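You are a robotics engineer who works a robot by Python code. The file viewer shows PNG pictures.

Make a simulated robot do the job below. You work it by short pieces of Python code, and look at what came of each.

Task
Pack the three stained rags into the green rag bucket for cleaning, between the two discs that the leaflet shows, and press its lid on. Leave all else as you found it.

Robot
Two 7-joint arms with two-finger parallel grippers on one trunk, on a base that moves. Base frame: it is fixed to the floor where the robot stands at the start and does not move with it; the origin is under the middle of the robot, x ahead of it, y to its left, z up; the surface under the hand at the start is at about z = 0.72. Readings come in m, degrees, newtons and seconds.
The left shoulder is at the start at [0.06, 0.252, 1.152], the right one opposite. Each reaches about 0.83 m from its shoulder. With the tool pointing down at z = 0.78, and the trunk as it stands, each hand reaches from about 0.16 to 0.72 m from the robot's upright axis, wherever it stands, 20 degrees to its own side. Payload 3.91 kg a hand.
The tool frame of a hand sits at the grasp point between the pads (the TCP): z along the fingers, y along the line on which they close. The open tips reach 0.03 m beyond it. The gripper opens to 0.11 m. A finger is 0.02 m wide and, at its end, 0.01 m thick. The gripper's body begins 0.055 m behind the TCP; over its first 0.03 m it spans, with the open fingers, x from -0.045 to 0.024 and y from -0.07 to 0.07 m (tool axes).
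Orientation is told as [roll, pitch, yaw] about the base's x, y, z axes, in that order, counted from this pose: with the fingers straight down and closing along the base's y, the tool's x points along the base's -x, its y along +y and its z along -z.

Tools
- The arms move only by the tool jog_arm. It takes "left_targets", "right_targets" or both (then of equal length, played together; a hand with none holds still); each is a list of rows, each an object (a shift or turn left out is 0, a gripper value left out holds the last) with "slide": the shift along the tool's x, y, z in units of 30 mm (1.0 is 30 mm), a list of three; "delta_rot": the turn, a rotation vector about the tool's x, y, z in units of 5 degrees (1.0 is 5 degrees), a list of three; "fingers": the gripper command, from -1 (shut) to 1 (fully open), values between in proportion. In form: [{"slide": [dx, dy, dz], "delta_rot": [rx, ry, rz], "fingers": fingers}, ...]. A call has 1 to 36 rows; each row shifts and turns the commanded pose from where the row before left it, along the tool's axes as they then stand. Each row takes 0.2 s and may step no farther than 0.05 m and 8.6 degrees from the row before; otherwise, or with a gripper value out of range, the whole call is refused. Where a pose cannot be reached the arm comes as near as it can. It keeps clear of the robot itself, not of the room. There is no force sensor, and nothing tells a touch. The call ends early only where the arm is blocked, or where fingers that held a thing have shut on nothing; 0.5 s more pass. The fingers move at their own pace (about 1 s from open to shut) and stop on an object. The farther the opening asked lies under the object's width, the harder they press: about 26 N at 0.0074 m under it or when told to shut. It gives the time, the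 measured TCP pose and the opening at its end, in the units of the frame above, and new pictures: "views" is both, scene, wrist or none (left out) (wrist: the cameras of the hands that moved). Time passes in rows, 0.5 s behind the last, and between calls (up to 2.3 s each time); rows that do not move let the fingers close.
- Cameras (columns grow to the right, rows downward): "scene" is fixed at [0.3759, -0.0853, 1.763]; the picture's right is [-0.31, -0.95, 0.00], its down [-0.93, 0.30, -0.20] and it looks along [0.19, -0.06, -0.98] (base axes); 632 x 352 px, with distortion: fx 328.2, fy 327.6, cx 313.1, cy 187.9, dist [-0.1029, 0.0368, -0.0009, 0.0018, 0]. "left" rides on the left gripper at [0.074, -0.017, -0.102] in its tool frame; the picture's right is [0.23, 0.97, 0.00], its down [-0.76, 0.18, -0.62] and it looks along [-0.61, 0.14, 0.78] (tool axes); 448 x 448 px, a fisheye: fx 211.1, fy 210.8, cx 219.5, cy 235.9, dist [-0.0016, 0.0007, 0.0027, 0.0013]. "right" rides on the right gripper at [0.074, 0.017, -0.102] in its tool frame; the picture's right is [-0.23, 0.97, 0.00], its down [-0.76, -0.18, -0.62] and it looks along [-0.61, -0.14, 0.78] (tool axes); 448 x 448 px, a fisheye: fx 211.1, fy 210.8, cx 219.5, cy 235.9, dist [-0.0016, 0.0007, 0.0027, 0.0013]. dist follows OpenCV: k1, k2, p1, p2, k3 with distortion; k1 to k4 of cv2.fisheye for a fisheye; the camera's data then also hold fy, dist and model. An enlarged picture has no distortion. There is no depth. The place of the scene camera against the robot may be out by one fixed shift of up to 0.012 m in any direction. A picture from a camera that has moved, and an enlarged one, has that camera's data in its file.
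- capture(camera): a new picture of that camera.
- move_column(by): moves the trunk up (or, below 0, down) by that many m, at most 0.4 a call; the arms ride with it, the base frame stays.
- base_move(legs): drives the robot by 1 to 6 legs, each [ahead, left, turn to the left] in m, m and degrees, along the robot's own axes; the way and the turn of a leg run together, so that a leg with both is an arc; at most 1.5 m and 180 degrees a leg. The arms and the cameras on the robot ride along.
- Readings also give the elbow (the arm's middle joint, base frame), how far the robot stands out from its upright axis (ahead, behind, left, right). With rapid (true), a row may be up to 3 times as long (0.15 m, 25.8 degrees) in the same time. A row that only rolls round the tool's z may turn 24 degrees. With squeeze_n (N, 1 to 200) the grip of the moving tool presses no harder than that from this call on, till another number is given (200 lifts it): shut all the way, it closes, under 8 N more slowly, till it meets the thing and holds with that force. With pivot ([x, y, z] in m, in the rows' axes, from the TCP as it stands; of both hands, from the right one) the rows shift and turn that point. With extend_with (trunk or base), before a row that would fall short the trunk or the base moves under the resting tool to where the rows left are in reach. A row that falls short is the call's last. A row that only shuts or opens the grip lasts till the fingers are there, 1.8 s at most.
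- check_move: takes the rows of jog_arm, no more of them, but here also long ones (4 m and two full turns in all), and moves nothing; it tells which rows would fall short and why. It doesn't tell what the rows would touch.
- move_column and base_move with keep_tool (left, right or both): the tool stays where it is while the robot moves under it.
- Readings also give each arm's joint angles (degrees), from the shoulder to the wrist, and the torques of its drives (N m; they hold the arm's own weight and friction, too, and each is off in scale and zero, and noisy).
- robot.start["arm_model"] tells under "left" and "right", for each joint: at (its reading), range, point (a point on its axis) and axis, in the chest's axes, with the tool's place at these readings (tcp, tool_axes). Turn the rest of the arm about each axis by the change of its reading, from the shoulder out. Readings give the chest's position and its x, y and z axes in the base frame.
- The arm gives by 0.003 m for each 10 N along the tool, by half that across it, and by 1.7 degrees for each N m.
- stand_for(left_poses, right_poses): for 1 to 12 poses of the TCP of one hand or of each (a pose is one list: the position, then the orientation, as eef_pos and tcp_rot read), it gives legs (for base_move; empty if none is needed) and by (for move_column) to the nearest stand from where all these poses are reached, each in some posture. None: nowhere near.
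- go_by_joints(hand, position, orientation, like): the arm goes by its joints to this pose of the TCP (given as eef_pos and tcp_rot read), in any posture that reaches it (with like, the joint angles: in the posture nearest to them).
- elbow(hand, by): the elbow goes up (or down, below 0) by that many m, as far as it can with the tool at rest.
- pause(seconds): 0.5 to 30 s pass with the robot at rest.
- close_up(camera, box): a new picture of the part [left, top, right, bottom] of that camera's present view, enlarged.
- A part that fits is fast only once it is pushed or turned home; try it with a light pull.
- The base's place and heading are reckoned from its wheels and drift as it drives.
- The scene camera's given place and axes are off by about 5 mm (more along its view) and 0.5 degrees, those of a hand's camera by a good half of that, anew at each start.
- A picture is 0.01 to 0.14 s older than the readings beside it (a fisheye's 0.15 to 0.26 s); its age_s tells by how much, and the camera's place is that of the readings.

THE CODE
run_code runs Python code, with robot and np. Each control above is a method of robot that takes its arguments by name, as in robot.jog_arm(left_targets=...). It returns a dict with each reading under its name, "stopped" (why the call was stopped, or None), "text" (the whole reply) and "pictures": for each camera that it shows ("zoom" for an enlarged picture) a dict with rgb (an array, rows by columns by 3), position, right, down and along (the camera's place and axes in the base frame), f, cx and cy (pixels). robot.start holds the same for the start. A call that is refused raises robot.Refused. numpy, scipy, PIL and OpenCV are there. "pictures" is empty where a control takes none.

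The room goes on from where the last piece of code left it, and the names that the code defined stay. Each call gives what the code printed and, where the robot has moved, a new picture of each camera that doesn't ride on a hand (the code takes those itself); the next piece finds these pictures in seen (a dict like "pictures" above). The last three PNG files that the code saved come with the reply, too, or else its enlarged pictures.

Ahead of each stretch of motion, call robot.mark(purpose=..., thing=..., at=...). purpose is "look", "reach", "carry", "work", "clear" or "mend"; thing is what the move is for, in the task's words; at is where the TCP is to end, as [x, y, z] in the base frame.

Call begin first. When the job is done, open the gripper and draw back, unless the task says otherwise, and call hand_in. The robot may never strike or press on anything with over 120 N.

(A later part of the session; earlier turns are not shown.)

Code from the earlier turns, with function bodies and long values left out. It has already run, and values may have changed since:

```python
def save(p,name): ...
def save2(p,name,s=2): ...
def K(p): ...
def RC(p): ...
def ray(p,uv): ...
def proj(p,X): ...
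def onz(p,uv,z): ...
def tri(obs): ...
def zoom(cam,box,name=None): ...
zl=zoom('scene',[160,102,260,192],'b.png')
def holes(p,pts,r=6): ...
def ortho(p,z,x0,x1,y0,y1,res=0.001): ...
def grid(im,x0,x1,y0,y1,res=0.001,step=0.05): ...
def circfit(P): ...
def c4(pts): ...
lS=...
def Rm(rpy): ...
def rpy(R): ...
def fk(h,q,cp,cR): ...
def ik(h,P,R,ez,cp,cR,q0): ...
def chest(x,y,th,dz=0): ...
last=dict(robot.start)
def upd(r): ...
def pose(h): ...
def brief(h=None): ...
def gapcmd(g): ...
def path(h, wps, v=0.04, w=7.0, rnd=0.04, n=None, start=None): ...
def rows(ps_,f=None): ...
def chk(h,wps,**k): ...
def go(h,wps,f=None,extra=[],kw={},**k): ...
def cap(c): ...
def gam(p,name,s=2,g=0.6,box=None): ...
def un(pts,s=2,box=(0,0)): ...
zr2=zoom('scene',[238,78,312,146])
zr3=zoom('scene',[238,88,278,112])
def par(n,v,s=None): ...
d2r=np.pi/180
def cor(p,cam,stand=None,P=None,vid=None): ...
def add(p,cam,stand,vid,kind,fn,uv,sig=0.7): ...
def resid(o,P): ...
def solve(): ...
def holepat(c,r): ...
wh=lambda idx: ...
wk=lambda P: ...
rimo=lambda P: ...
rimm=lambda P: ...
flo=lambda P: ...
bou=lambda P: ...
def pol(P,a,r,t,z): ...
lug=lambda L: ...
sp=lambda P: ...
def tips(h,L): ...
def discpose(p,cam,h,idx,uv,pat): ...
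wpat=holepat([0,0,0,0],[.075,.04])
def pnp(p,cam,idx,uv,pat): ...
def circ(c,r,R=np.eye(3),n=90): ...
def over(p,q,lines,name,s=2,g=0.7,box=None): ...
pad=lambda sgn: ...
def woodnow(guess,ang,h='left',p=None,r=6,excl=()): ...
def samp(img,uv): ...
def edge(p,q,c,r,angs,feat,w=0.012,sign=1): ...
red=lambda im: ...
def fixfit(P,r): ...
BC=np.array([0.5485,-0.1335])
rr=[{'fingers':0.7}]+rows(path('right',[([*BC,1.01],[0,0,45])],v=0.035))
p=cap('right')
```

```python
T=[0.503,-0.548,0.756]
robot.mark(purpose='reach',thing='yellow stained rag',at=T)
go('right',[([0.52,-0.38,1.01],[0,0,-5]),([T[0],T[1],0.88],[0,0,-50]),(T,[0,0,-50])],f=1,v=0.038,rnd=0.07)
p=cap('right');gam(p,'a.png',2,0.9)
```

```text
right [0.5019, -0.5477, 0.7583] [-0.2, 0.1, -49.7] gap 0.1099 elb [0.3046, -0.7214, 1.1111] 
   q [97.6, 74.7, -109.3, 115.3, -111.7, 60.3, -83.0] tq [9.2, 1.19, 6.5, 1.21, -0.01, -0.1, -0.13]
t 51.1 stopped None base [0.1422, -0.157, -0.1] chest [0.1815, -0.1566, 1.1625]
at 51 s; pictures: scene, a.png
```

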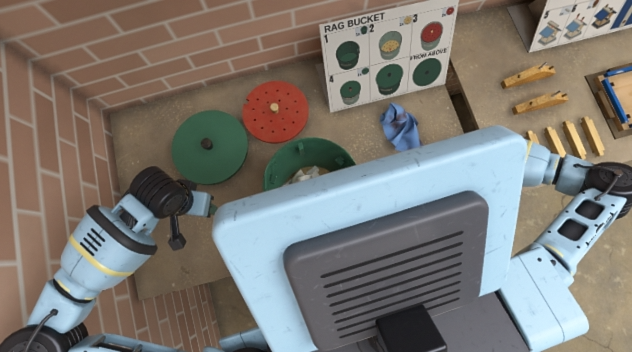

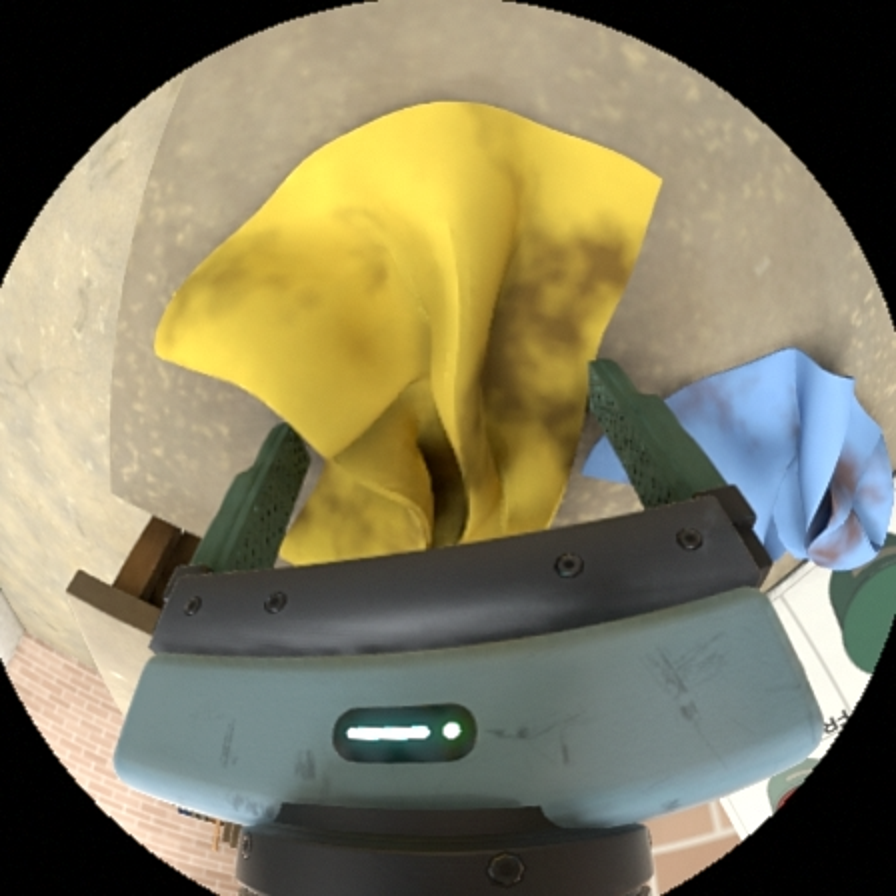

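```python
r=upd(robot.jog_arm(right_targets=[{'slide':[0,0,.004/.03],'fingers':0.7},{'fingers':-1}]));brief('right')
assert last['right_finger_gap']>0.001
robot.mark(purpose='carry',thing='yellow stained rag',at=[*BC,0.85])
go('right',[([0.503,-0.54,0.90],[0,0,-45]),([0.525,-0.40,1.10],[0,0,-35]),([*BC,1.10],[0,0,-35])],f=-1,v=0.034,rnd=0.07)
p=cap('right');gam(p,'a.png',2,0.8);p=cap('left');gam(p,'b.png',2,0.8)
```

```text
right [0.5028, -0.5484, 0.7538] [-0.3, 0.1, -50.2] gap 0.0038 elb [0.3086, -0.719, 1.1116] 
   q [97.1, 74.4, -109.3, 114.7, -111.9, 59.8, -82.7] tq [9.96, 1.1, 6.57, 1.5, -0.03, 0.01, -0.13]
t 53.6 stopped None base [0.1422, -0.157, -0.1] chest [0.1815, -0.1566, 1.1625]
right [0.545, -0.1341, 1.0996] [0.3, -0.2, -34.9] gap 0.0038 elb [0.5138, -0.4421, 1.2626] 
   q [133.8, 10.8, -86.8, 99.1, -71.1, 93.5, -55.6] tq [15.64, -1.22, 8.3, -2.35, -0.08, -0.06, -0.22]
t 58.3 stopped None base [0.1422, -0.157, -0.1] chest [0.1807, -0.155, 1.1622]
at 59 s; pictures: scene, a.png, b.png
```

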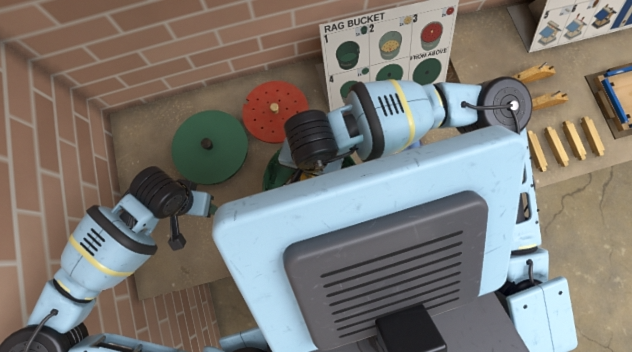

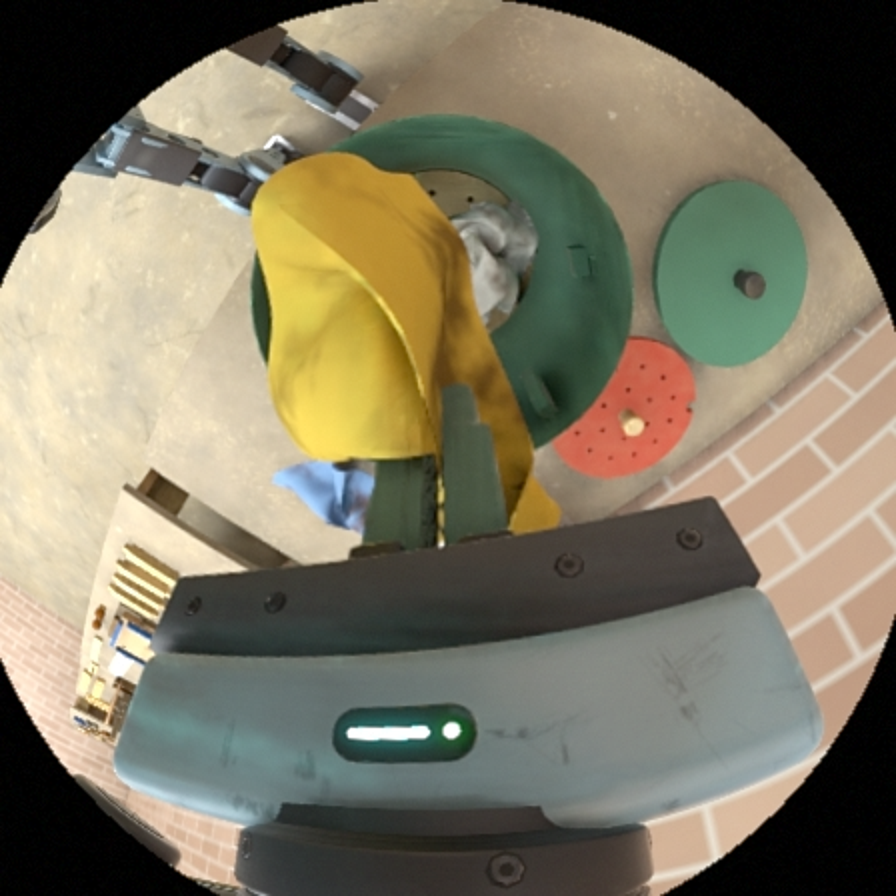

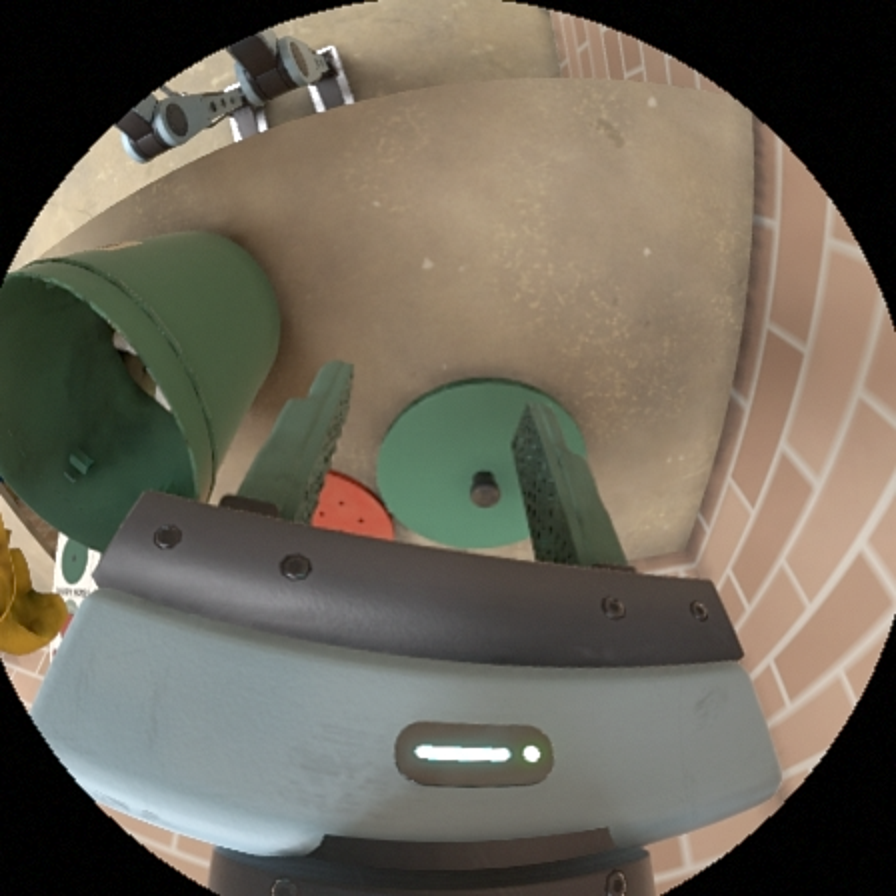

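```python
go('right',[([0.544,-0.130,0.845],[0,0,-35])],f=-1,v=0.028)
p=cap('right');gam(p,'a.png',2,0.7);p=cap('left');gam(p,'b.png',5,0.7,[0,100,160,290]);z=zoom('scene',[255,125,370,190],'c.png')
```

```text
right [0.5433, -0.1296, 0.8458] [-0.1, -0.1, -34.9] gap 0.0038 elb [0.5327, -0.423, 1.1253] 
   q [112.2, 8.0, -107.3, 100.1, -96.3, 73.2, -51.4] tq [16.22, -2.65, 8.07, 0.05, -0.07, -0.01, -0.26]
t 62.1 stopped None base [0.1422, -0.157, -0.1] chest [0.1807, -0.1549, 1.1621]
at 62 s; pictures: scene, a.png, b.png, c.png
```

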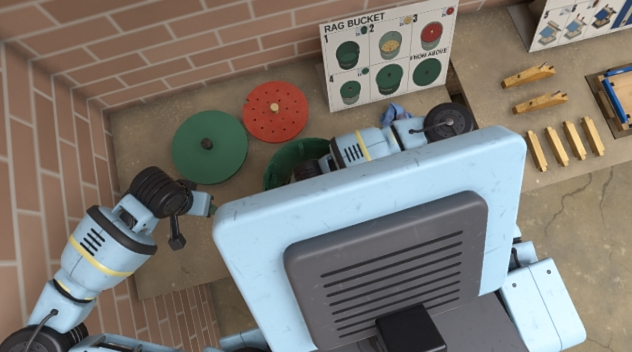

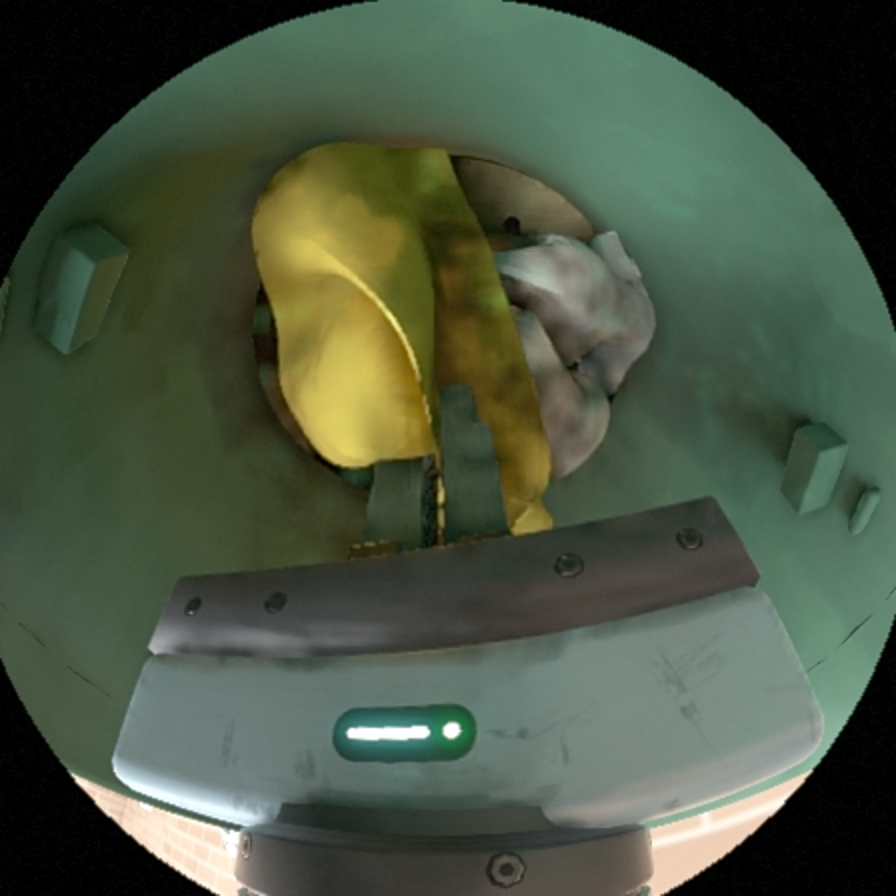

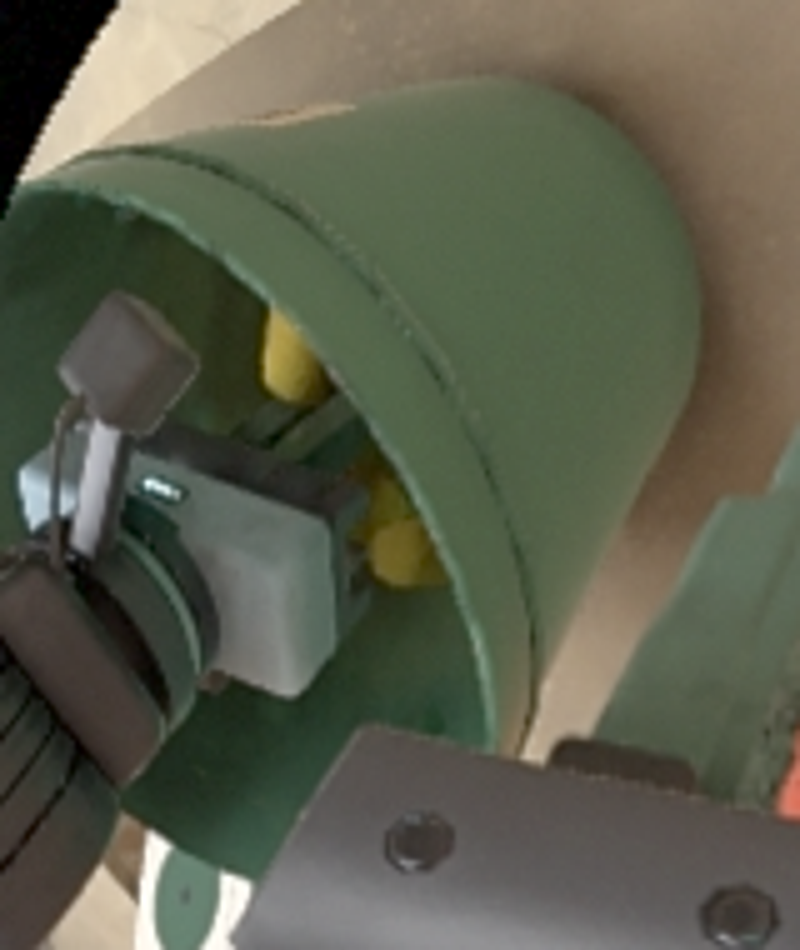

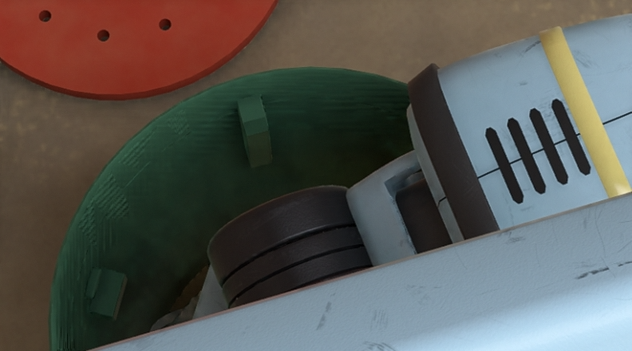

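```python
go('right',[([0.545,-0.131,0.825],[0,0,-35])],f=-1,v=0.025)
robot.mark(purpose='clear',thing='yellow stained rag',at=[*BC,1.01])
rr=[{'fingers':0.5}]+rows(path('right',[([*BC,1.01],[0,0,-35])],v=0.033))
r=upd(robot.jog_arm(right_targets=rr));brief('right')
p=cap('right');gam(p,'a.png',2,0.7)
```

```text
right [0.5459, -0.1314, 0.8246] [0.0, -0.2, -34.9] gap 0.0038 elb [0.5306, -0.4257, 1.1174] 
   q [110.2, 7.6, -108.7, 98.4, -98.3, 71.7, -52.0] tq [16.34, -3.06, 7.39, 0.98, 0.01, -0.02, -0.17]
t 63.4 stopped None base [0.1423, -0.157, -0.1] chest [0.1807, -0.1549, 1.1621]
right [0.5487, -0.1328, 1.0099] [0.0, 0.2, -34.9] gap 0.0831 elb [0.5265, -0.4429, 1.2161] 
   q [126.2, 11.1, -93.8, 102.8, -79.6, 85.9, -54.0] tq [16.39, -2.36, 8.07, -1.06, -0.02, 0.05, -0.12]
t 66.3 stopped None base [0.1422, -0.157, -0.1] chest [0.1805, -0.1549, 1.1625]
at 66 s; pictures: scene, a.png
```

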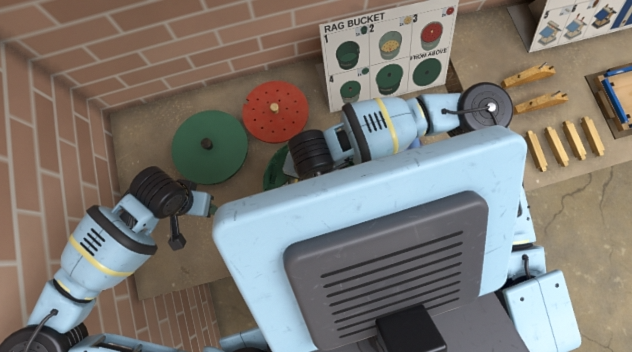

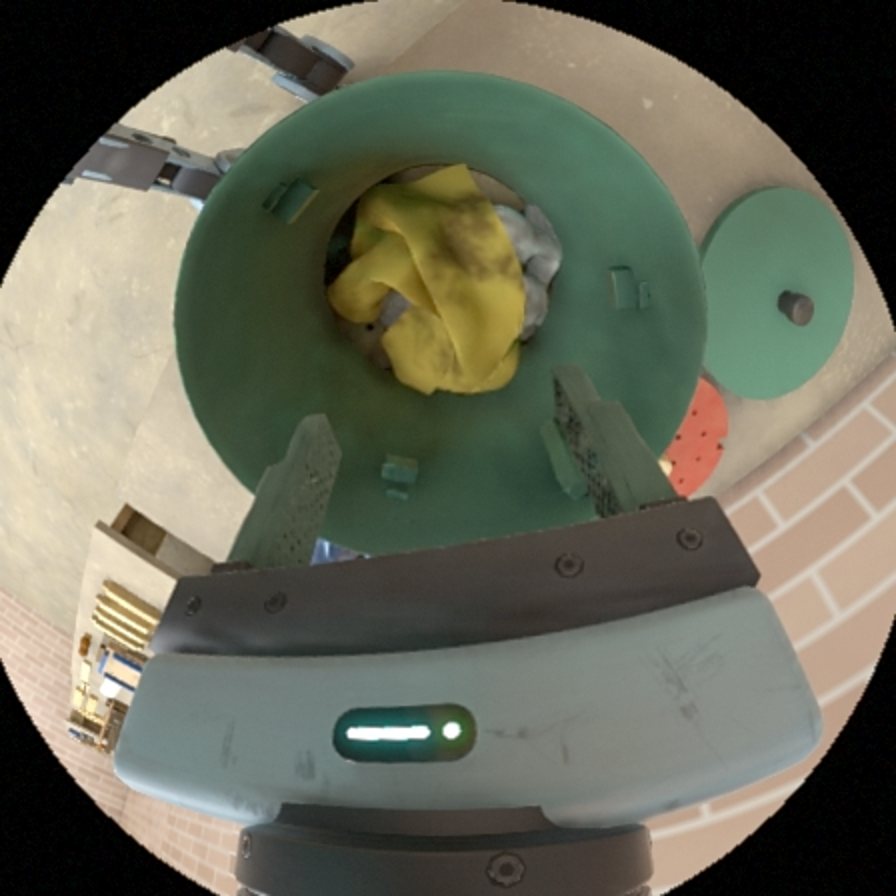

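```python
T=[0.678,-0.487,0.756]
robot.mark(purpose='reach',thing='blue stained rag',at=T)
go('right',[([0.62,-0.36,1.01],[0,0,-20]),([T[0],T[1],0.89],[0,0,-10]),(T,[0,0,-10])],f=1,v=0.038,rnd=0.07)
p=cap('right');gam(p,'a.png',2,0.9)
```

```text
right [0.6763, -0.4872, 0.7544] [0.1, 0.2, -10.1] gap 0.1098 elb [0.4401, -0.6295, 1.0842] 
   q [101.4, 46.5, -105.5, 80.6, -95.7, 63.5, -133.0] tq [16.31, 0.12, 7.26, 0.56, -0.05, -0.05, -0.05]
t 70.2 stopped None base [0.1422, -0.157, -0.1] chest [0.1804, -0.1557, 1.1603]
at 70 s; pictures: scene, a.png
```

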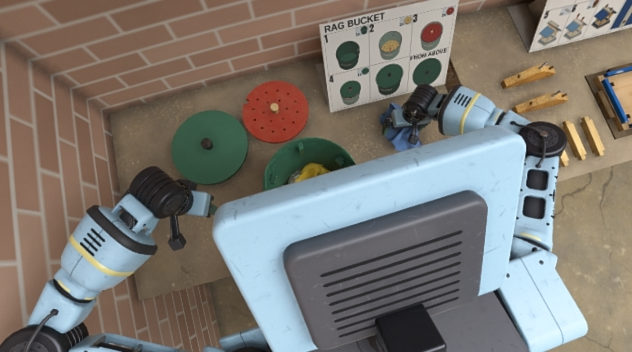

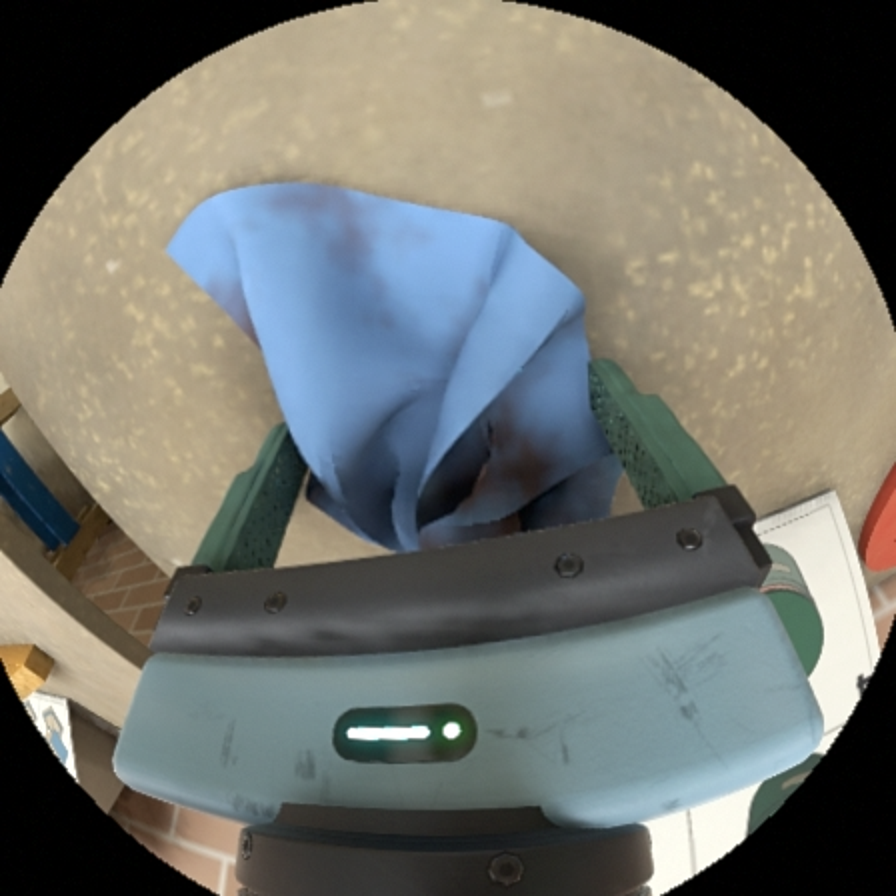

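```python
r=upd(robot.jog_arm(right_targets=[{'fingers':-1}]));brief('right')
assert last['right_finger_gap']>0.001
robot.mark(purpose='carry',thing='blue stained rag',at=[*BC,0.84])
go('right',[([0.66,-0.48,0.90],[0,0,-5]),([0.60,-0.38,1.09],[0,0,20]),([*BC,1.09],[0,0,40])],f=-1,v=0.034,rnd=0.07)
p=cap('right');gam(p,'a.png',2,0.8);p=cap('left');gam(p,'b.png',2,0.8)
```

```text
right [0.676, -0.4874, 0.7548] [0.2, 0.1, -10.4] gap 0.0067 elb [0.4396, -0.6298, 1.0852] 
   q [101.4, 46.7, -105.4, 80.8, -95.7, 63.4, -132.9] tq [16.22, -0.37, 7.14, -0.16, -0.03, 0.05, -0.11]
t 75.3 stopped None base [0.1422, -0.157, -0.1] chest [0.1803, -0.1558, 1.1603]
right [0.5476, -0.1343, 1.0894] [0.1, 0.1, 40.1] gap 0.0049 elb [0.5168, -0.4425, 1.2519] 
   q [132.1, 10.8, -87.3, 99.2, -72.3, 93.0, -130.8] tq [16.21, -0.65, 8.19, -1.89, -0.11, -0.09, -0.19]
t 79.7 stopped None base [0.1422, -0.157, -0.1] chest [0.1795, -0.155, 1.1634]
at 80 s; pictures: scene, a.png, b.png
```

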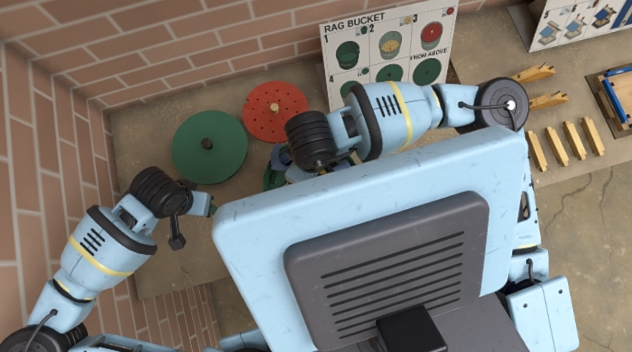

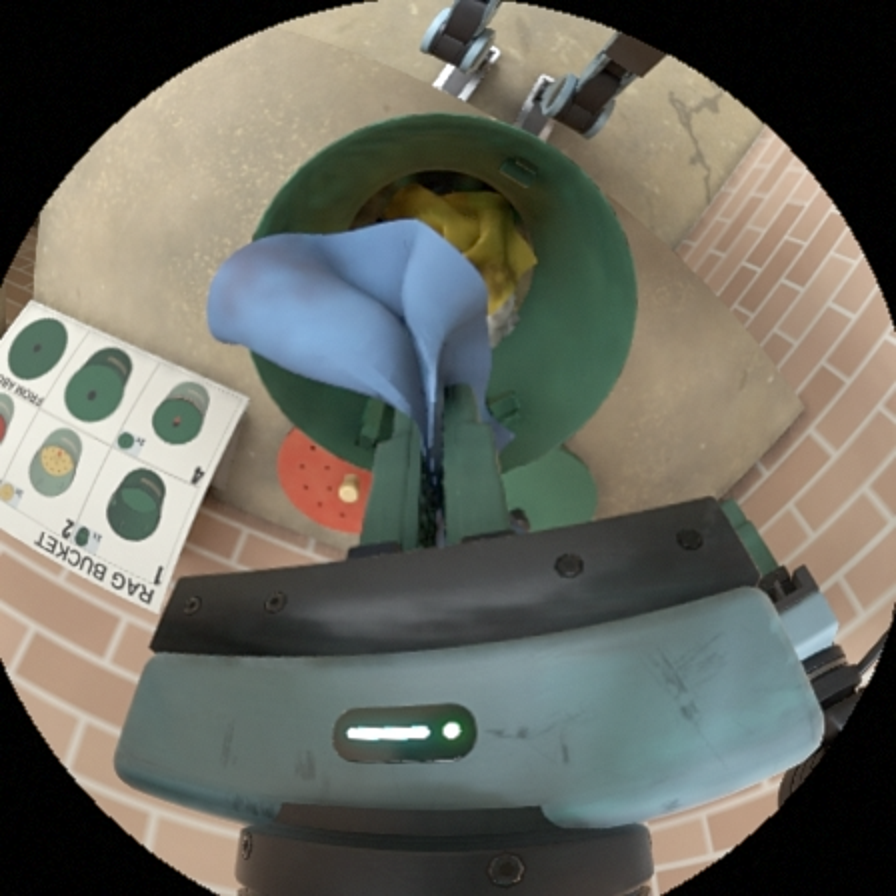

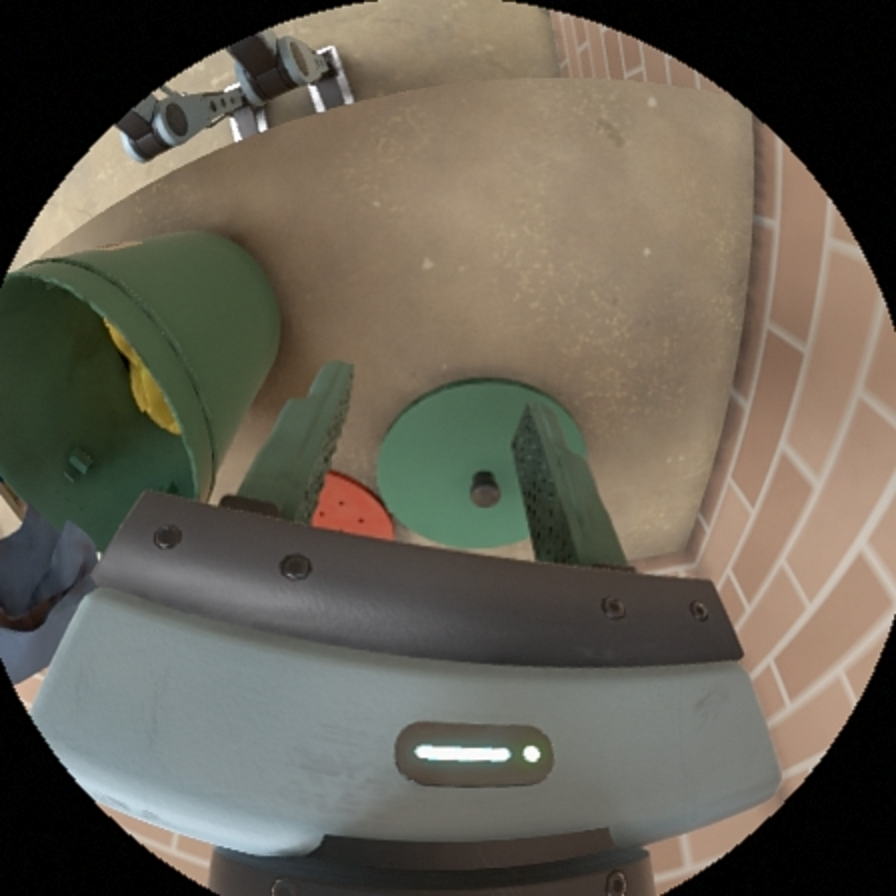

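```python
go('right',[([0.542,-0.130,0.832],[0,0,40])],f=-1,v=0.028)
p=cap('right');gam(p,'a.png',2,0.7);p=cap('left');gam(p,'b.png',5,0.7,[0,100,160,290])
```

```text
right [0.5431, -0.1301, 0.8303] [-0.3, -0.2, 40.1] gap 0.0049 elb [0.5315, -0.424, 1.1195] 
   q [110.4, 7.6, -107.9, 99.3, -98.3, 72.7, -126.3] tq [15.6, -3.33, 7.57, 0.41, -0.01, -0.04, -0.2]
t 83.3 stopped None base [0.1423, -0.157, -0.1] chest [0.1795, -0.156, 1.1622]
at 83 s; pictures: scene, a.png, b.png
```

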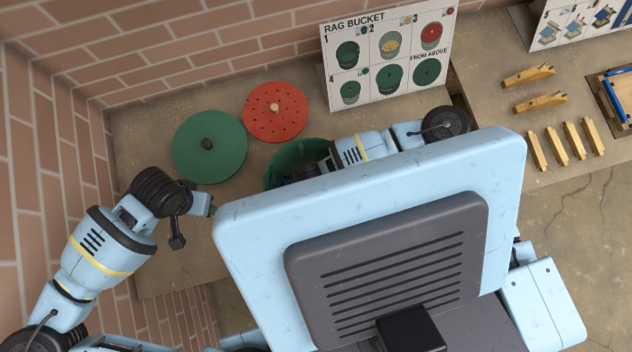

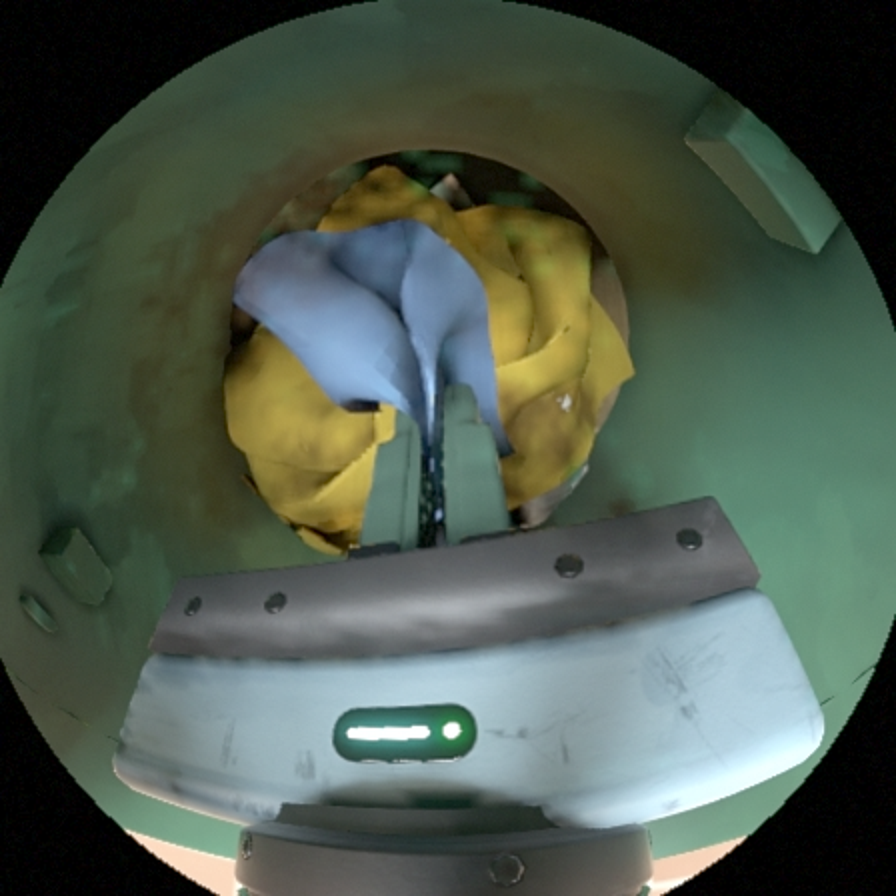

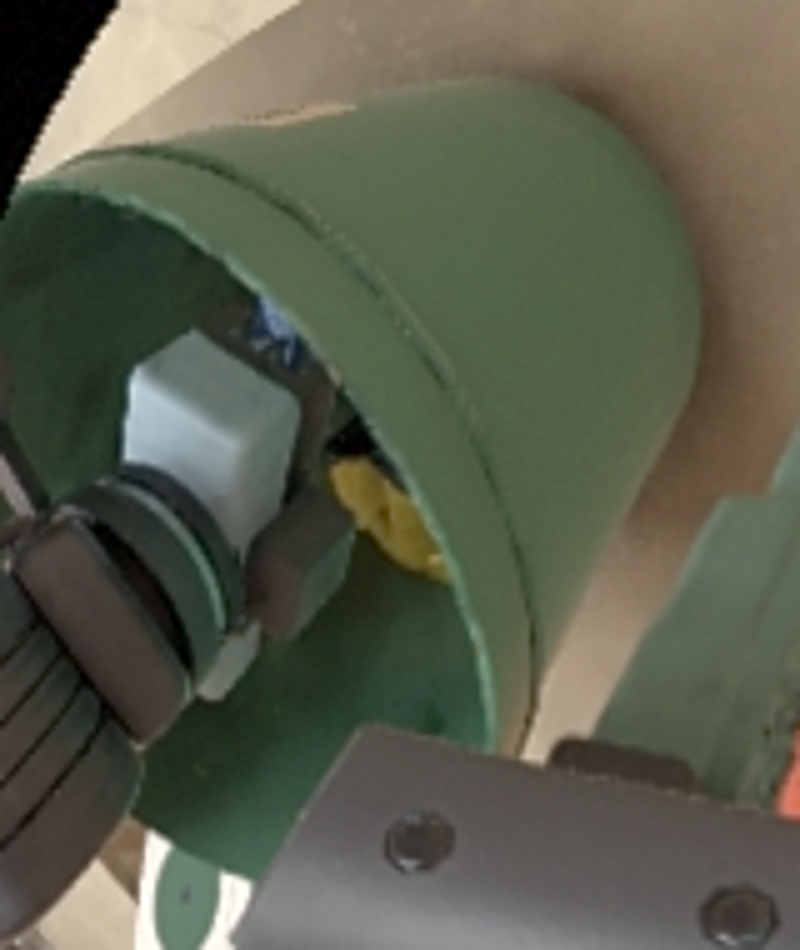

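```python
robot.mark(purpose='clear',thing='blue stained rag',at=[*BC,1.01])
rr=[{'fingers':0.5}]+rows(path('right',[([*BC,1.01],[0,0,40])],v=0.033))+[{}]
r=upd(robot.jog_arm(right_targets=rr));brief('right')
pr20=cap('right');gam(pr20,'a.png',3,0.7,[70,20,370,300]);pl20=cap('left');gam(pl20,'b.png',5,0.7,[0,100,160,290])
q=cor(zr2,'scene')
hr2=holes(zr2,un([(660,135),(767,170),(841,251),(861,357),(821,460),(731,532),(615,553),(506,516),(432,433),(415,326),(457,224),(547,155),(680,236),(756,321),(714,426),(595,448),(520,362),(562,257)]),9)
for z in (0.728,0.732):
    S=onz(q,hr2,z);c=S.mean(0);print(c,np.linalg.norm(S-c,axis=1)[:12].mean(),np.linalg.norm(S-c,axis=1)[12:].mean(),np.degrees(np.arctan2(*(S-c)[:,1::-1].T)))
    N=onz(cor(zr3,'scene'),un([(293,314),(392,347),(339,473),(238,442)]),z)-c;print('notch',np.degrees(np.arctan2(N[:,1],N[:,0])),np.linalg.norm(N,axis=1),np.degrees(np.arctan2(*N.mean(0)[1::-1])),np.linalg.norm(N[0]-N[3]),np.linalg.norm(N[1]-N[2]))
for z in (0.755,0.76,0.765,0.77): print(z,onz(q,un([(628,302)]),z))
def one(h,T,o):
    P,R=pose(h);return rows([(P,R),(np.array(T),Rm(o))])
for h,o in(('left',[0,0,-30]),('right',[0,0,-20])):
    print(h,robot.check_move(**{h+'_targets':one(h,[0.87,-0.108,0.765],o)})['text'])
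print(robot.check_move(left_targets=one('left',[0.815,0.138,0.78],[0,0,-20]))['text'])
```

```text
right [0.5494, -0.133, 1.0112] [0.0, 0.0, 40.0] gap 0.0823 elb [0.5239, -0.4408, 1.2141] 
   q [126.0, 11.0, -93.5, 102.6, -79.7, 86.2, -128.9] tq [16.52, -2.05, 8.39, -1.48, 0.02, 0.1, -0.07]
t 86.2 stopped None base [0.1423, -0.157, -0.1] chest [0.1796, -0.156, 1.1623]
[ 0.8754 -0.1056  0.728 ] 0.0748263283821654 0.03992540968140916 [ -22.3421  -52.4013  -82.2697 -112.2258 -142.2138 -172.3066  157.632
  127.6187   97.7261   67.6892   37.7531    7.7283  -37.3606  -97.2222
 -157.2091  142.566    82.6628   22.8105]
notch [48.3127 47.7572 57.9323 57.4702] [0.1125 0.0994 0.0994 0.1126] 52.87251876266241 0.017969911124215723 0.017628857136280898
[ 0.8735 -0.1055  0.732 ] 0.07453644526503042 0.03977073548501899 [ -22.3421  -52.4013  -82.2697 -112.2258 -142.2138 -172.3066  157.632
  127.6187   97.7261   67.6892   37.7531    7.7283  -37.3606  -97.2222
 -157.2091  142.566    82.6628   22.8105]
notch [48.3127 47.7572 57.9323 57.4702] [0.112  0.099  0.0991 0.1122] 52.87251876266232 0.017900294266567345 0.017560561548769334
0.755 [ 0.8771 -0.1058  0.755 ]
0.76 [ 0.8747 -0.1057  0.76  ]
0.765 [ 0.8722 -0.1056  0.765 ]
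0.77 [ 0.8698 -0.1056  0.77  ]
left left hand would fall short: row 1 (row 1: the arm is stretched; short by 0.098 m and 1.0 degrees; no clear posture reaches the last pose from here; it does with the base 0.1 m ahead and 0.0 to the left and the trunk moved by -0.15; with extend_with the robot looks for a place from which the rows are in reach)
right right hand would fall short: row 1 (row 1: the arm is stretched; short by 0.141 m and 21.0 degrees; no clear posture reaches the last pose from here; it does with the base 0.1 m ahead and 0.0 to the left and the trunk moved by -0.3; with extend_with the robot looks for a place from which the rows are in reach)
every row is in reach
at 86 s; pictures: scene, a.png, b.png
```

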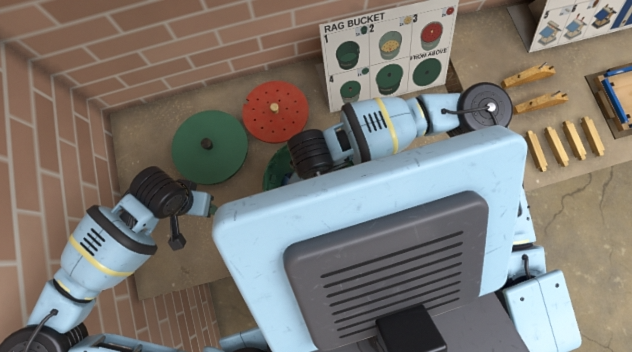

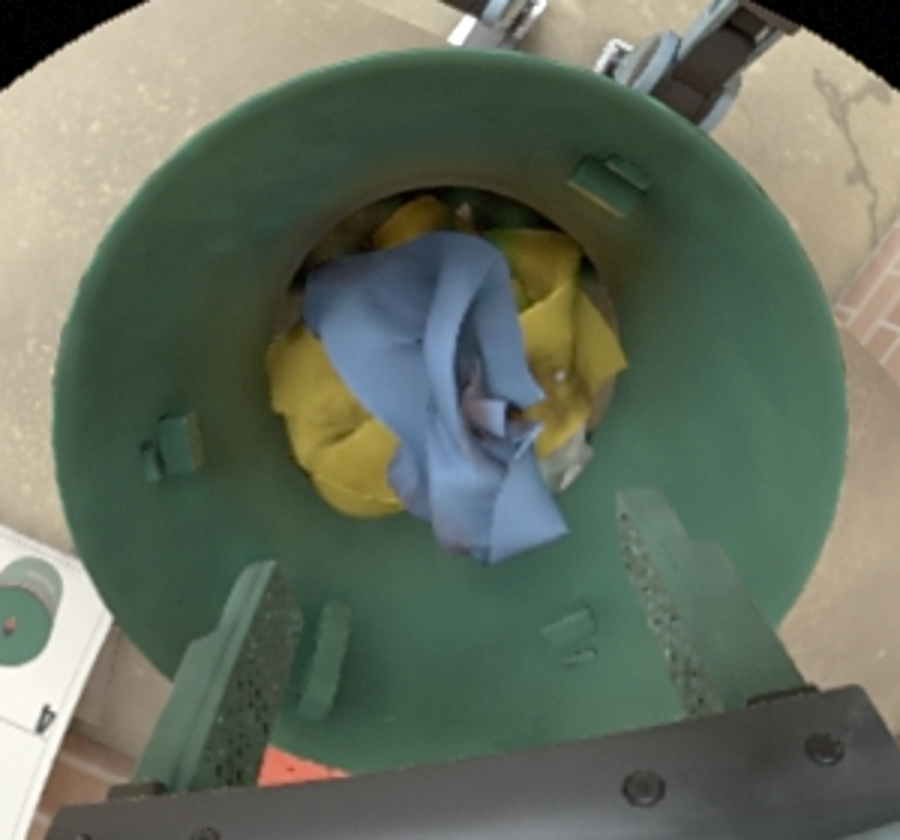

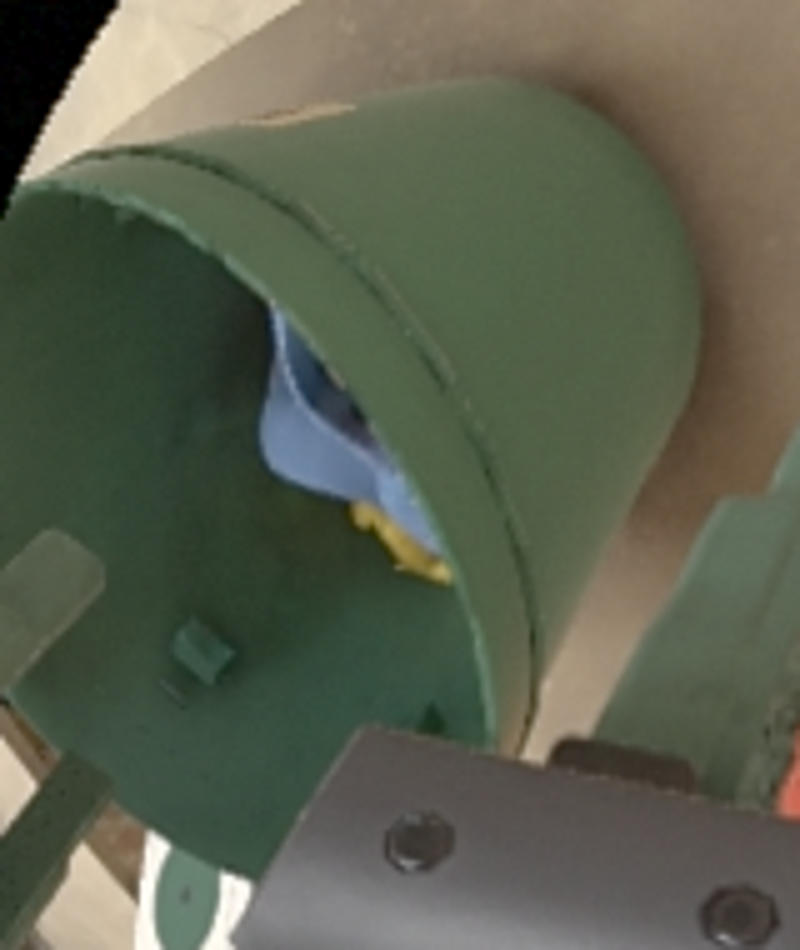

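```python
RD=np.array([0.872,-0.105]);LD=np.array([0.815,0.138])
LP=[[*RD,0.762,0,0,-25],[*RD,1.02,0,0,-25],[*BC,1.02,0,0,-80],[*BC,0.92,0,0,-80],[*LD,0.775,0,0,-20],[*BC,1.03,0,0,-50]]
print(robot.stand_for(left_poses=LP)['text'])
for stand in[(0.21,-0.087,-20),(0.22,-0.12,-15),(0.20,-0.10,-22)]:
    cp,cR=chest(*stand);print(stand)
    for Lp in LP:
      for ez in ((1.08,) if Lp[2]<.8 else (1.2,)):
        q,e,pts=ik('left',np.array(Lp[:3]),Rm(Lp[3:]),ez,cp,cR,np.array([110,15,-90,90,90,-80,35.]))
        u=pts[3]-pts[5];u/=np.linalg.norm(u);rim=circ([*BC,.9474],.125)-pts[5];t=np.clip(rim@u,0,.31);dd=np.linalg.norm(rim-t[:,None]*u,axis=1).min()
        print('  ',np.round(q),round(e,3),pts[3],round(dd-.058,3))
```

```text
legs: [[0.075, 0.075, 0.0], [0.0, 0.0, -30.0]]
by: -0.1
(0.21, -0.087, -20)
   [ 104.   18. -112.   49.   99.  -65.   26.] 0.0 [0.6737 0.0938 1.08  ] 0.092
   [125.  26. -98.  64.  99. -91.  32.] 0.0 [0.68   0.1364 1.2   ] 0.237
   [124.  28. -87. 128. 100. -91.  41.] 0.0 [0.6797 0.1457 1.2   ] 0.2
   [ 126.   25. -109.  129.   89.  -73.   42.] 0.0 [0.68   0.1308 1.2   ] 0.134
   [ 93.  61. -91.  88.  79. -69.  29.] 0.0 [0.6051 0.3328 1.08  ] 0.198
   [124.  28. -85. 128. 102. -93.  71.] 0.0 [0.6797 0.1452 1.2   ] 0.206
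(0.22, -0.12, -15)
   [ 105.   15. -112.   49.   99.  -64.   24.] 0.0 [0.6654 0.0852 1.08  ] 0.086
   [125.  23. -97.  63.  99. -91.  30.] 0.0 [0.67   0.1281 1.2   ] 0.233
   [124.  27. -86. 130. 101. -91.  38.] 0.0 [0.6678 0.151  1.2   ] 0.2
   [ 126.   24. -108.  131.   88.  -73.   40.] 0.0 [0.6694 0.1358 1.2   ] 0.134
   [ 95.  58. -93.  85.  80. -69.  25.] 0.0 [0.5911 0.3166 1.08  ] 0.197
   [124.  27. -84. 130. 102. -93.  68.] 0.0 [0.6679 0.1504 1.2   ] 0.206
(0.2, -0.1, -22)
   [ 104.   23. -110.   52.   97.  -65.   26.] 0.0 [0.6726 0.0927 1.08  ] 0.091
   [125.  31. -98.  65.  99. -91.  31.] 0.0 [0.6768 0.1339 1.2   ] 0.236
   [124.  33. -87. 131. 101. -91.  40.] 0.0 [0.6756 0.1476 1.2   ] 0.2
   [ 126.   30. -110.  131.   88.  -73.   42.] 0.0 [0.6769 0.1323 1.2   ] 0.134
   [ 90.  65. -87.  87.  80. -69.  26.] 0.0 [0.5961 0.3227 1.08  ] 0.198
   [124.  33. -85. 130. 102. -93.  70.] 0.0 [0.6757 0.147  1.2   ] 0.206
at 86 s; pictures: scene
```

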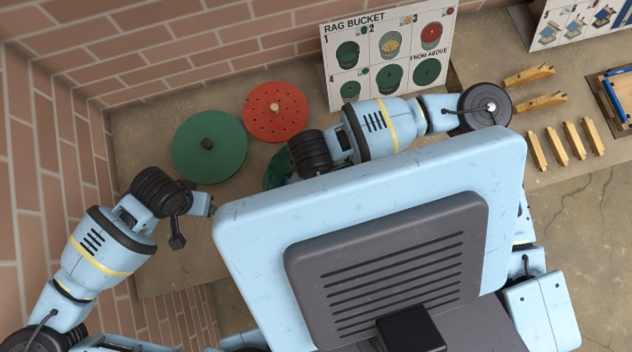

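```python
T=[0.587,-0.33,1.035]
robot.mark(purpose='clear',thing='green rag bucket',at=T)
go('right',[(T,[0,0,38])],v=0.038)
robot.mark(purpose='reach',thing='red disc',at=[0.707,0.008,1.027])
r=upd(robot.base_move(legs=[[0.047,0.08,-25]]));print(r['text'])
gam(cap('left'),'a.png',2,0.8);gam(cap('right'),'b.png',2,0.8)
```

```text
right [0.5873, -0.3306, 1.035] [0.2, 0.1, 38.2] gap 0.0823 elb [0.4587, -0.6121, 1.2105] 
   q [128.3, 42.7, -93.3, 113.4, -78.8, 91.3, -147.6] tq [16.04, -3.65, 8.03, -1.86, -0.1, 0.06, -0.16]
t 88.3 stopped None base [0.1422, -0.157, -0.1] chest [0.1797, -0.156, 1.1618]
time: 90.1
left_eef_pos: [0.7093, 0.0069, 1.0275]
left_tcp_rot: [0.0, 0.3, -49.5]
left_finger_gap: 0.0598
left_joint angles: [144.0, 61.4, -112.5, 120.0, 103.4, -86.2, 30.2]
left_joint torques: [10.45, -2.62, 5.23, -0.99, -0.27, -0.16, -0.15]
left_elbow: [0.6279, 0.3035, 1.2307]
right_eef_pos: [0.5387, -0.4323, 1.0356]
right_tcp_rot: [0.1, 0.1, 13.9]
right_finger_gap: 0.0823
right_joint angles: [128.3, 42.7, -93.3, 113.3, -78.8, 91.3, -147.6]
right_joint torques: [15.73, -3.73, 8.11, -1.33, -0.07, 0.02, -0.12]
right_elbow: [0.3057, -0.6333, 1.2117]
trunk travel left (down, up): [-0.416, 0.099]
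robot x, y, heading: [0.2042, -0.0881, -24.0]
stands out: [0.501, 0.284, 0.604, 0.521]
chest position: [0.2407, -0.1051, 1.1622]
chest axes: [[0.8254, -0.3719, -0.4248], [0.411, 0.9116, 0.0004], [0.3871, -0.175, 0.9053]]
at 90 s; pictures: scene, a.png, b.png
```

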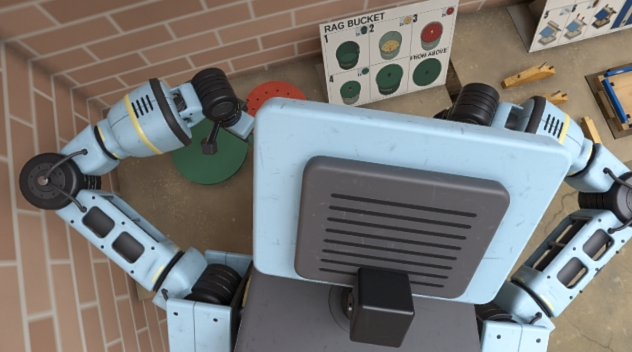

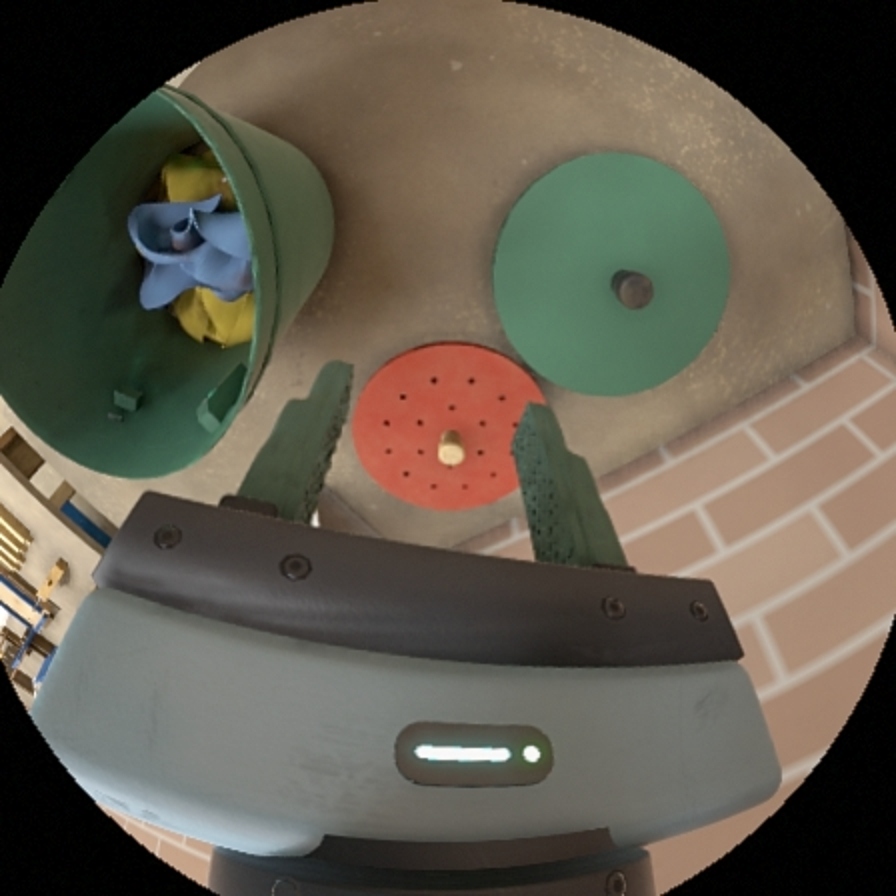

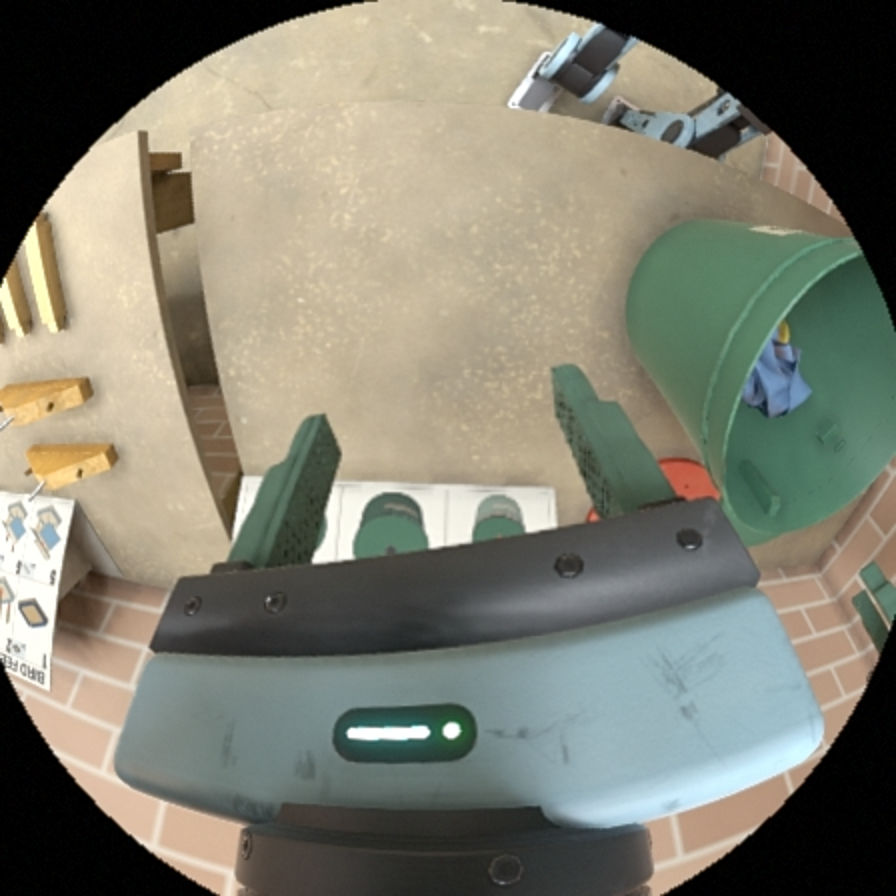

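```python
pl21=cap('left');pr21=cap('right');q=cor(pl21,'left')
g=un([(434,380),(471,381),(402,397),(502,398),(452,407),(386,423),(420,422),(482,423),(388,451),(406,474),(434,486),(465,486),(494,475),(479,452),(420,452)])
uv=proj(q,holepat([*RD,0.73,-22.3*d2r],[.075,.04]));idx=np.linalg.norm(g[:,None]-uv[None],axis=2).argmin(1);print(idx)
h=holes(pl21,g,4);H=holepat([*RD,0.73,-22.3*d2r],[.075,.04])
print((onz(q,h,0.73)-H[idx]).mean(0));discpose(pl21,'left','left',idx,h,wpat)
for z in(0.755,0.76,0.765,0.77):print(z,onz(q,un([(451,454)]),z))
e=edge(pl21,q,[*LD,0.745],0.128,np.arange(-30,260,10),red,w=0.012)
for z in(0.735,0.74,0.745,0.75):print('lid',z,circfit(onz(q,e,z)),circfit(onz(cor(zl,'scene'),lS,z)))
print(tri([(q,un([(636,291)])[0]),(cor(zl,'scene'),(303,162))]))
over(pl21,q,[circ([*BC,.946],.125),circ([*BC,.883],.103),onz(q,e,.745)],'a.png',3,0.7,[0,30,380,280])
over(pr21,cor(pr21,'right'),[circ([*BC,.946],.125),circ([*BC,.883],.103)],'b.png',5,0.7,[300,100,448,290])
zz=zoom('left',[290,115,345,175]);gam(zz,'c.png',1,0.7)
print('blue tip',tri([(cor(pr21,'right'),un([(812,392)])[0]),(cor(pr20,'right'),un([(568,533)],3,[70,20])[0]),(q,un([(220,194)])[0])]))
```

```text
[ 6  7  5  8 15  4 14 16  3  2  1  0 11 17 13]
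[0.002  0.0068 0.    ]
centre [ 0.8743 -0.0983  0.7295] rpy [  0.2147   0.0984 -21.789 ] in tool [-0.1887  0.0571  0.297 ]
0.755 [ 0.8777 -0.1009  0.755 ]
0.76 [ 0.8747 -0.0988  0.76  ]
0.765 [ 0.8716 -0.0968  0.765 ]
0.77 [ 0.8686 -0.0948  0.77  ]
lid 0.735 (array([0.8171, 0.1456, 0.1311]), 0.002048296277759017) (array([0.8227, 0.1394, 0.129 ]), 0.001394028591727728)
lid 0.74 (array([0.815 , 0.1444, 0.1294]), 0.002022169546993704) (array([0.8206, 0.1383, 0.1283]), 0.0013872317905311204)
lid 0.745 (array([0.8128, 0.1432, 0.1277]), 0.0019960428162283956) (array([0.8185, 0.1372, 0.1277]), 0.0013804349893344688)
lid 0.75 (array([0.8107, 0.142 , 0.126 ]), 0.001969916085463081) (array([0.8164, 0.1361, 0.1271]), 0.0013736381881378466)
(array([0.781 , 0.122 , 0.8539]), [0.003520097464107971, 0.003520097464108006])
blue tip (array([ 0.5709, -0.0594,  0.86  ]), [0.009228545167387199, 0.003887263512777384, 0.012166769438954039])
at 90 s; pictures: a.png, b.png, c.png
```

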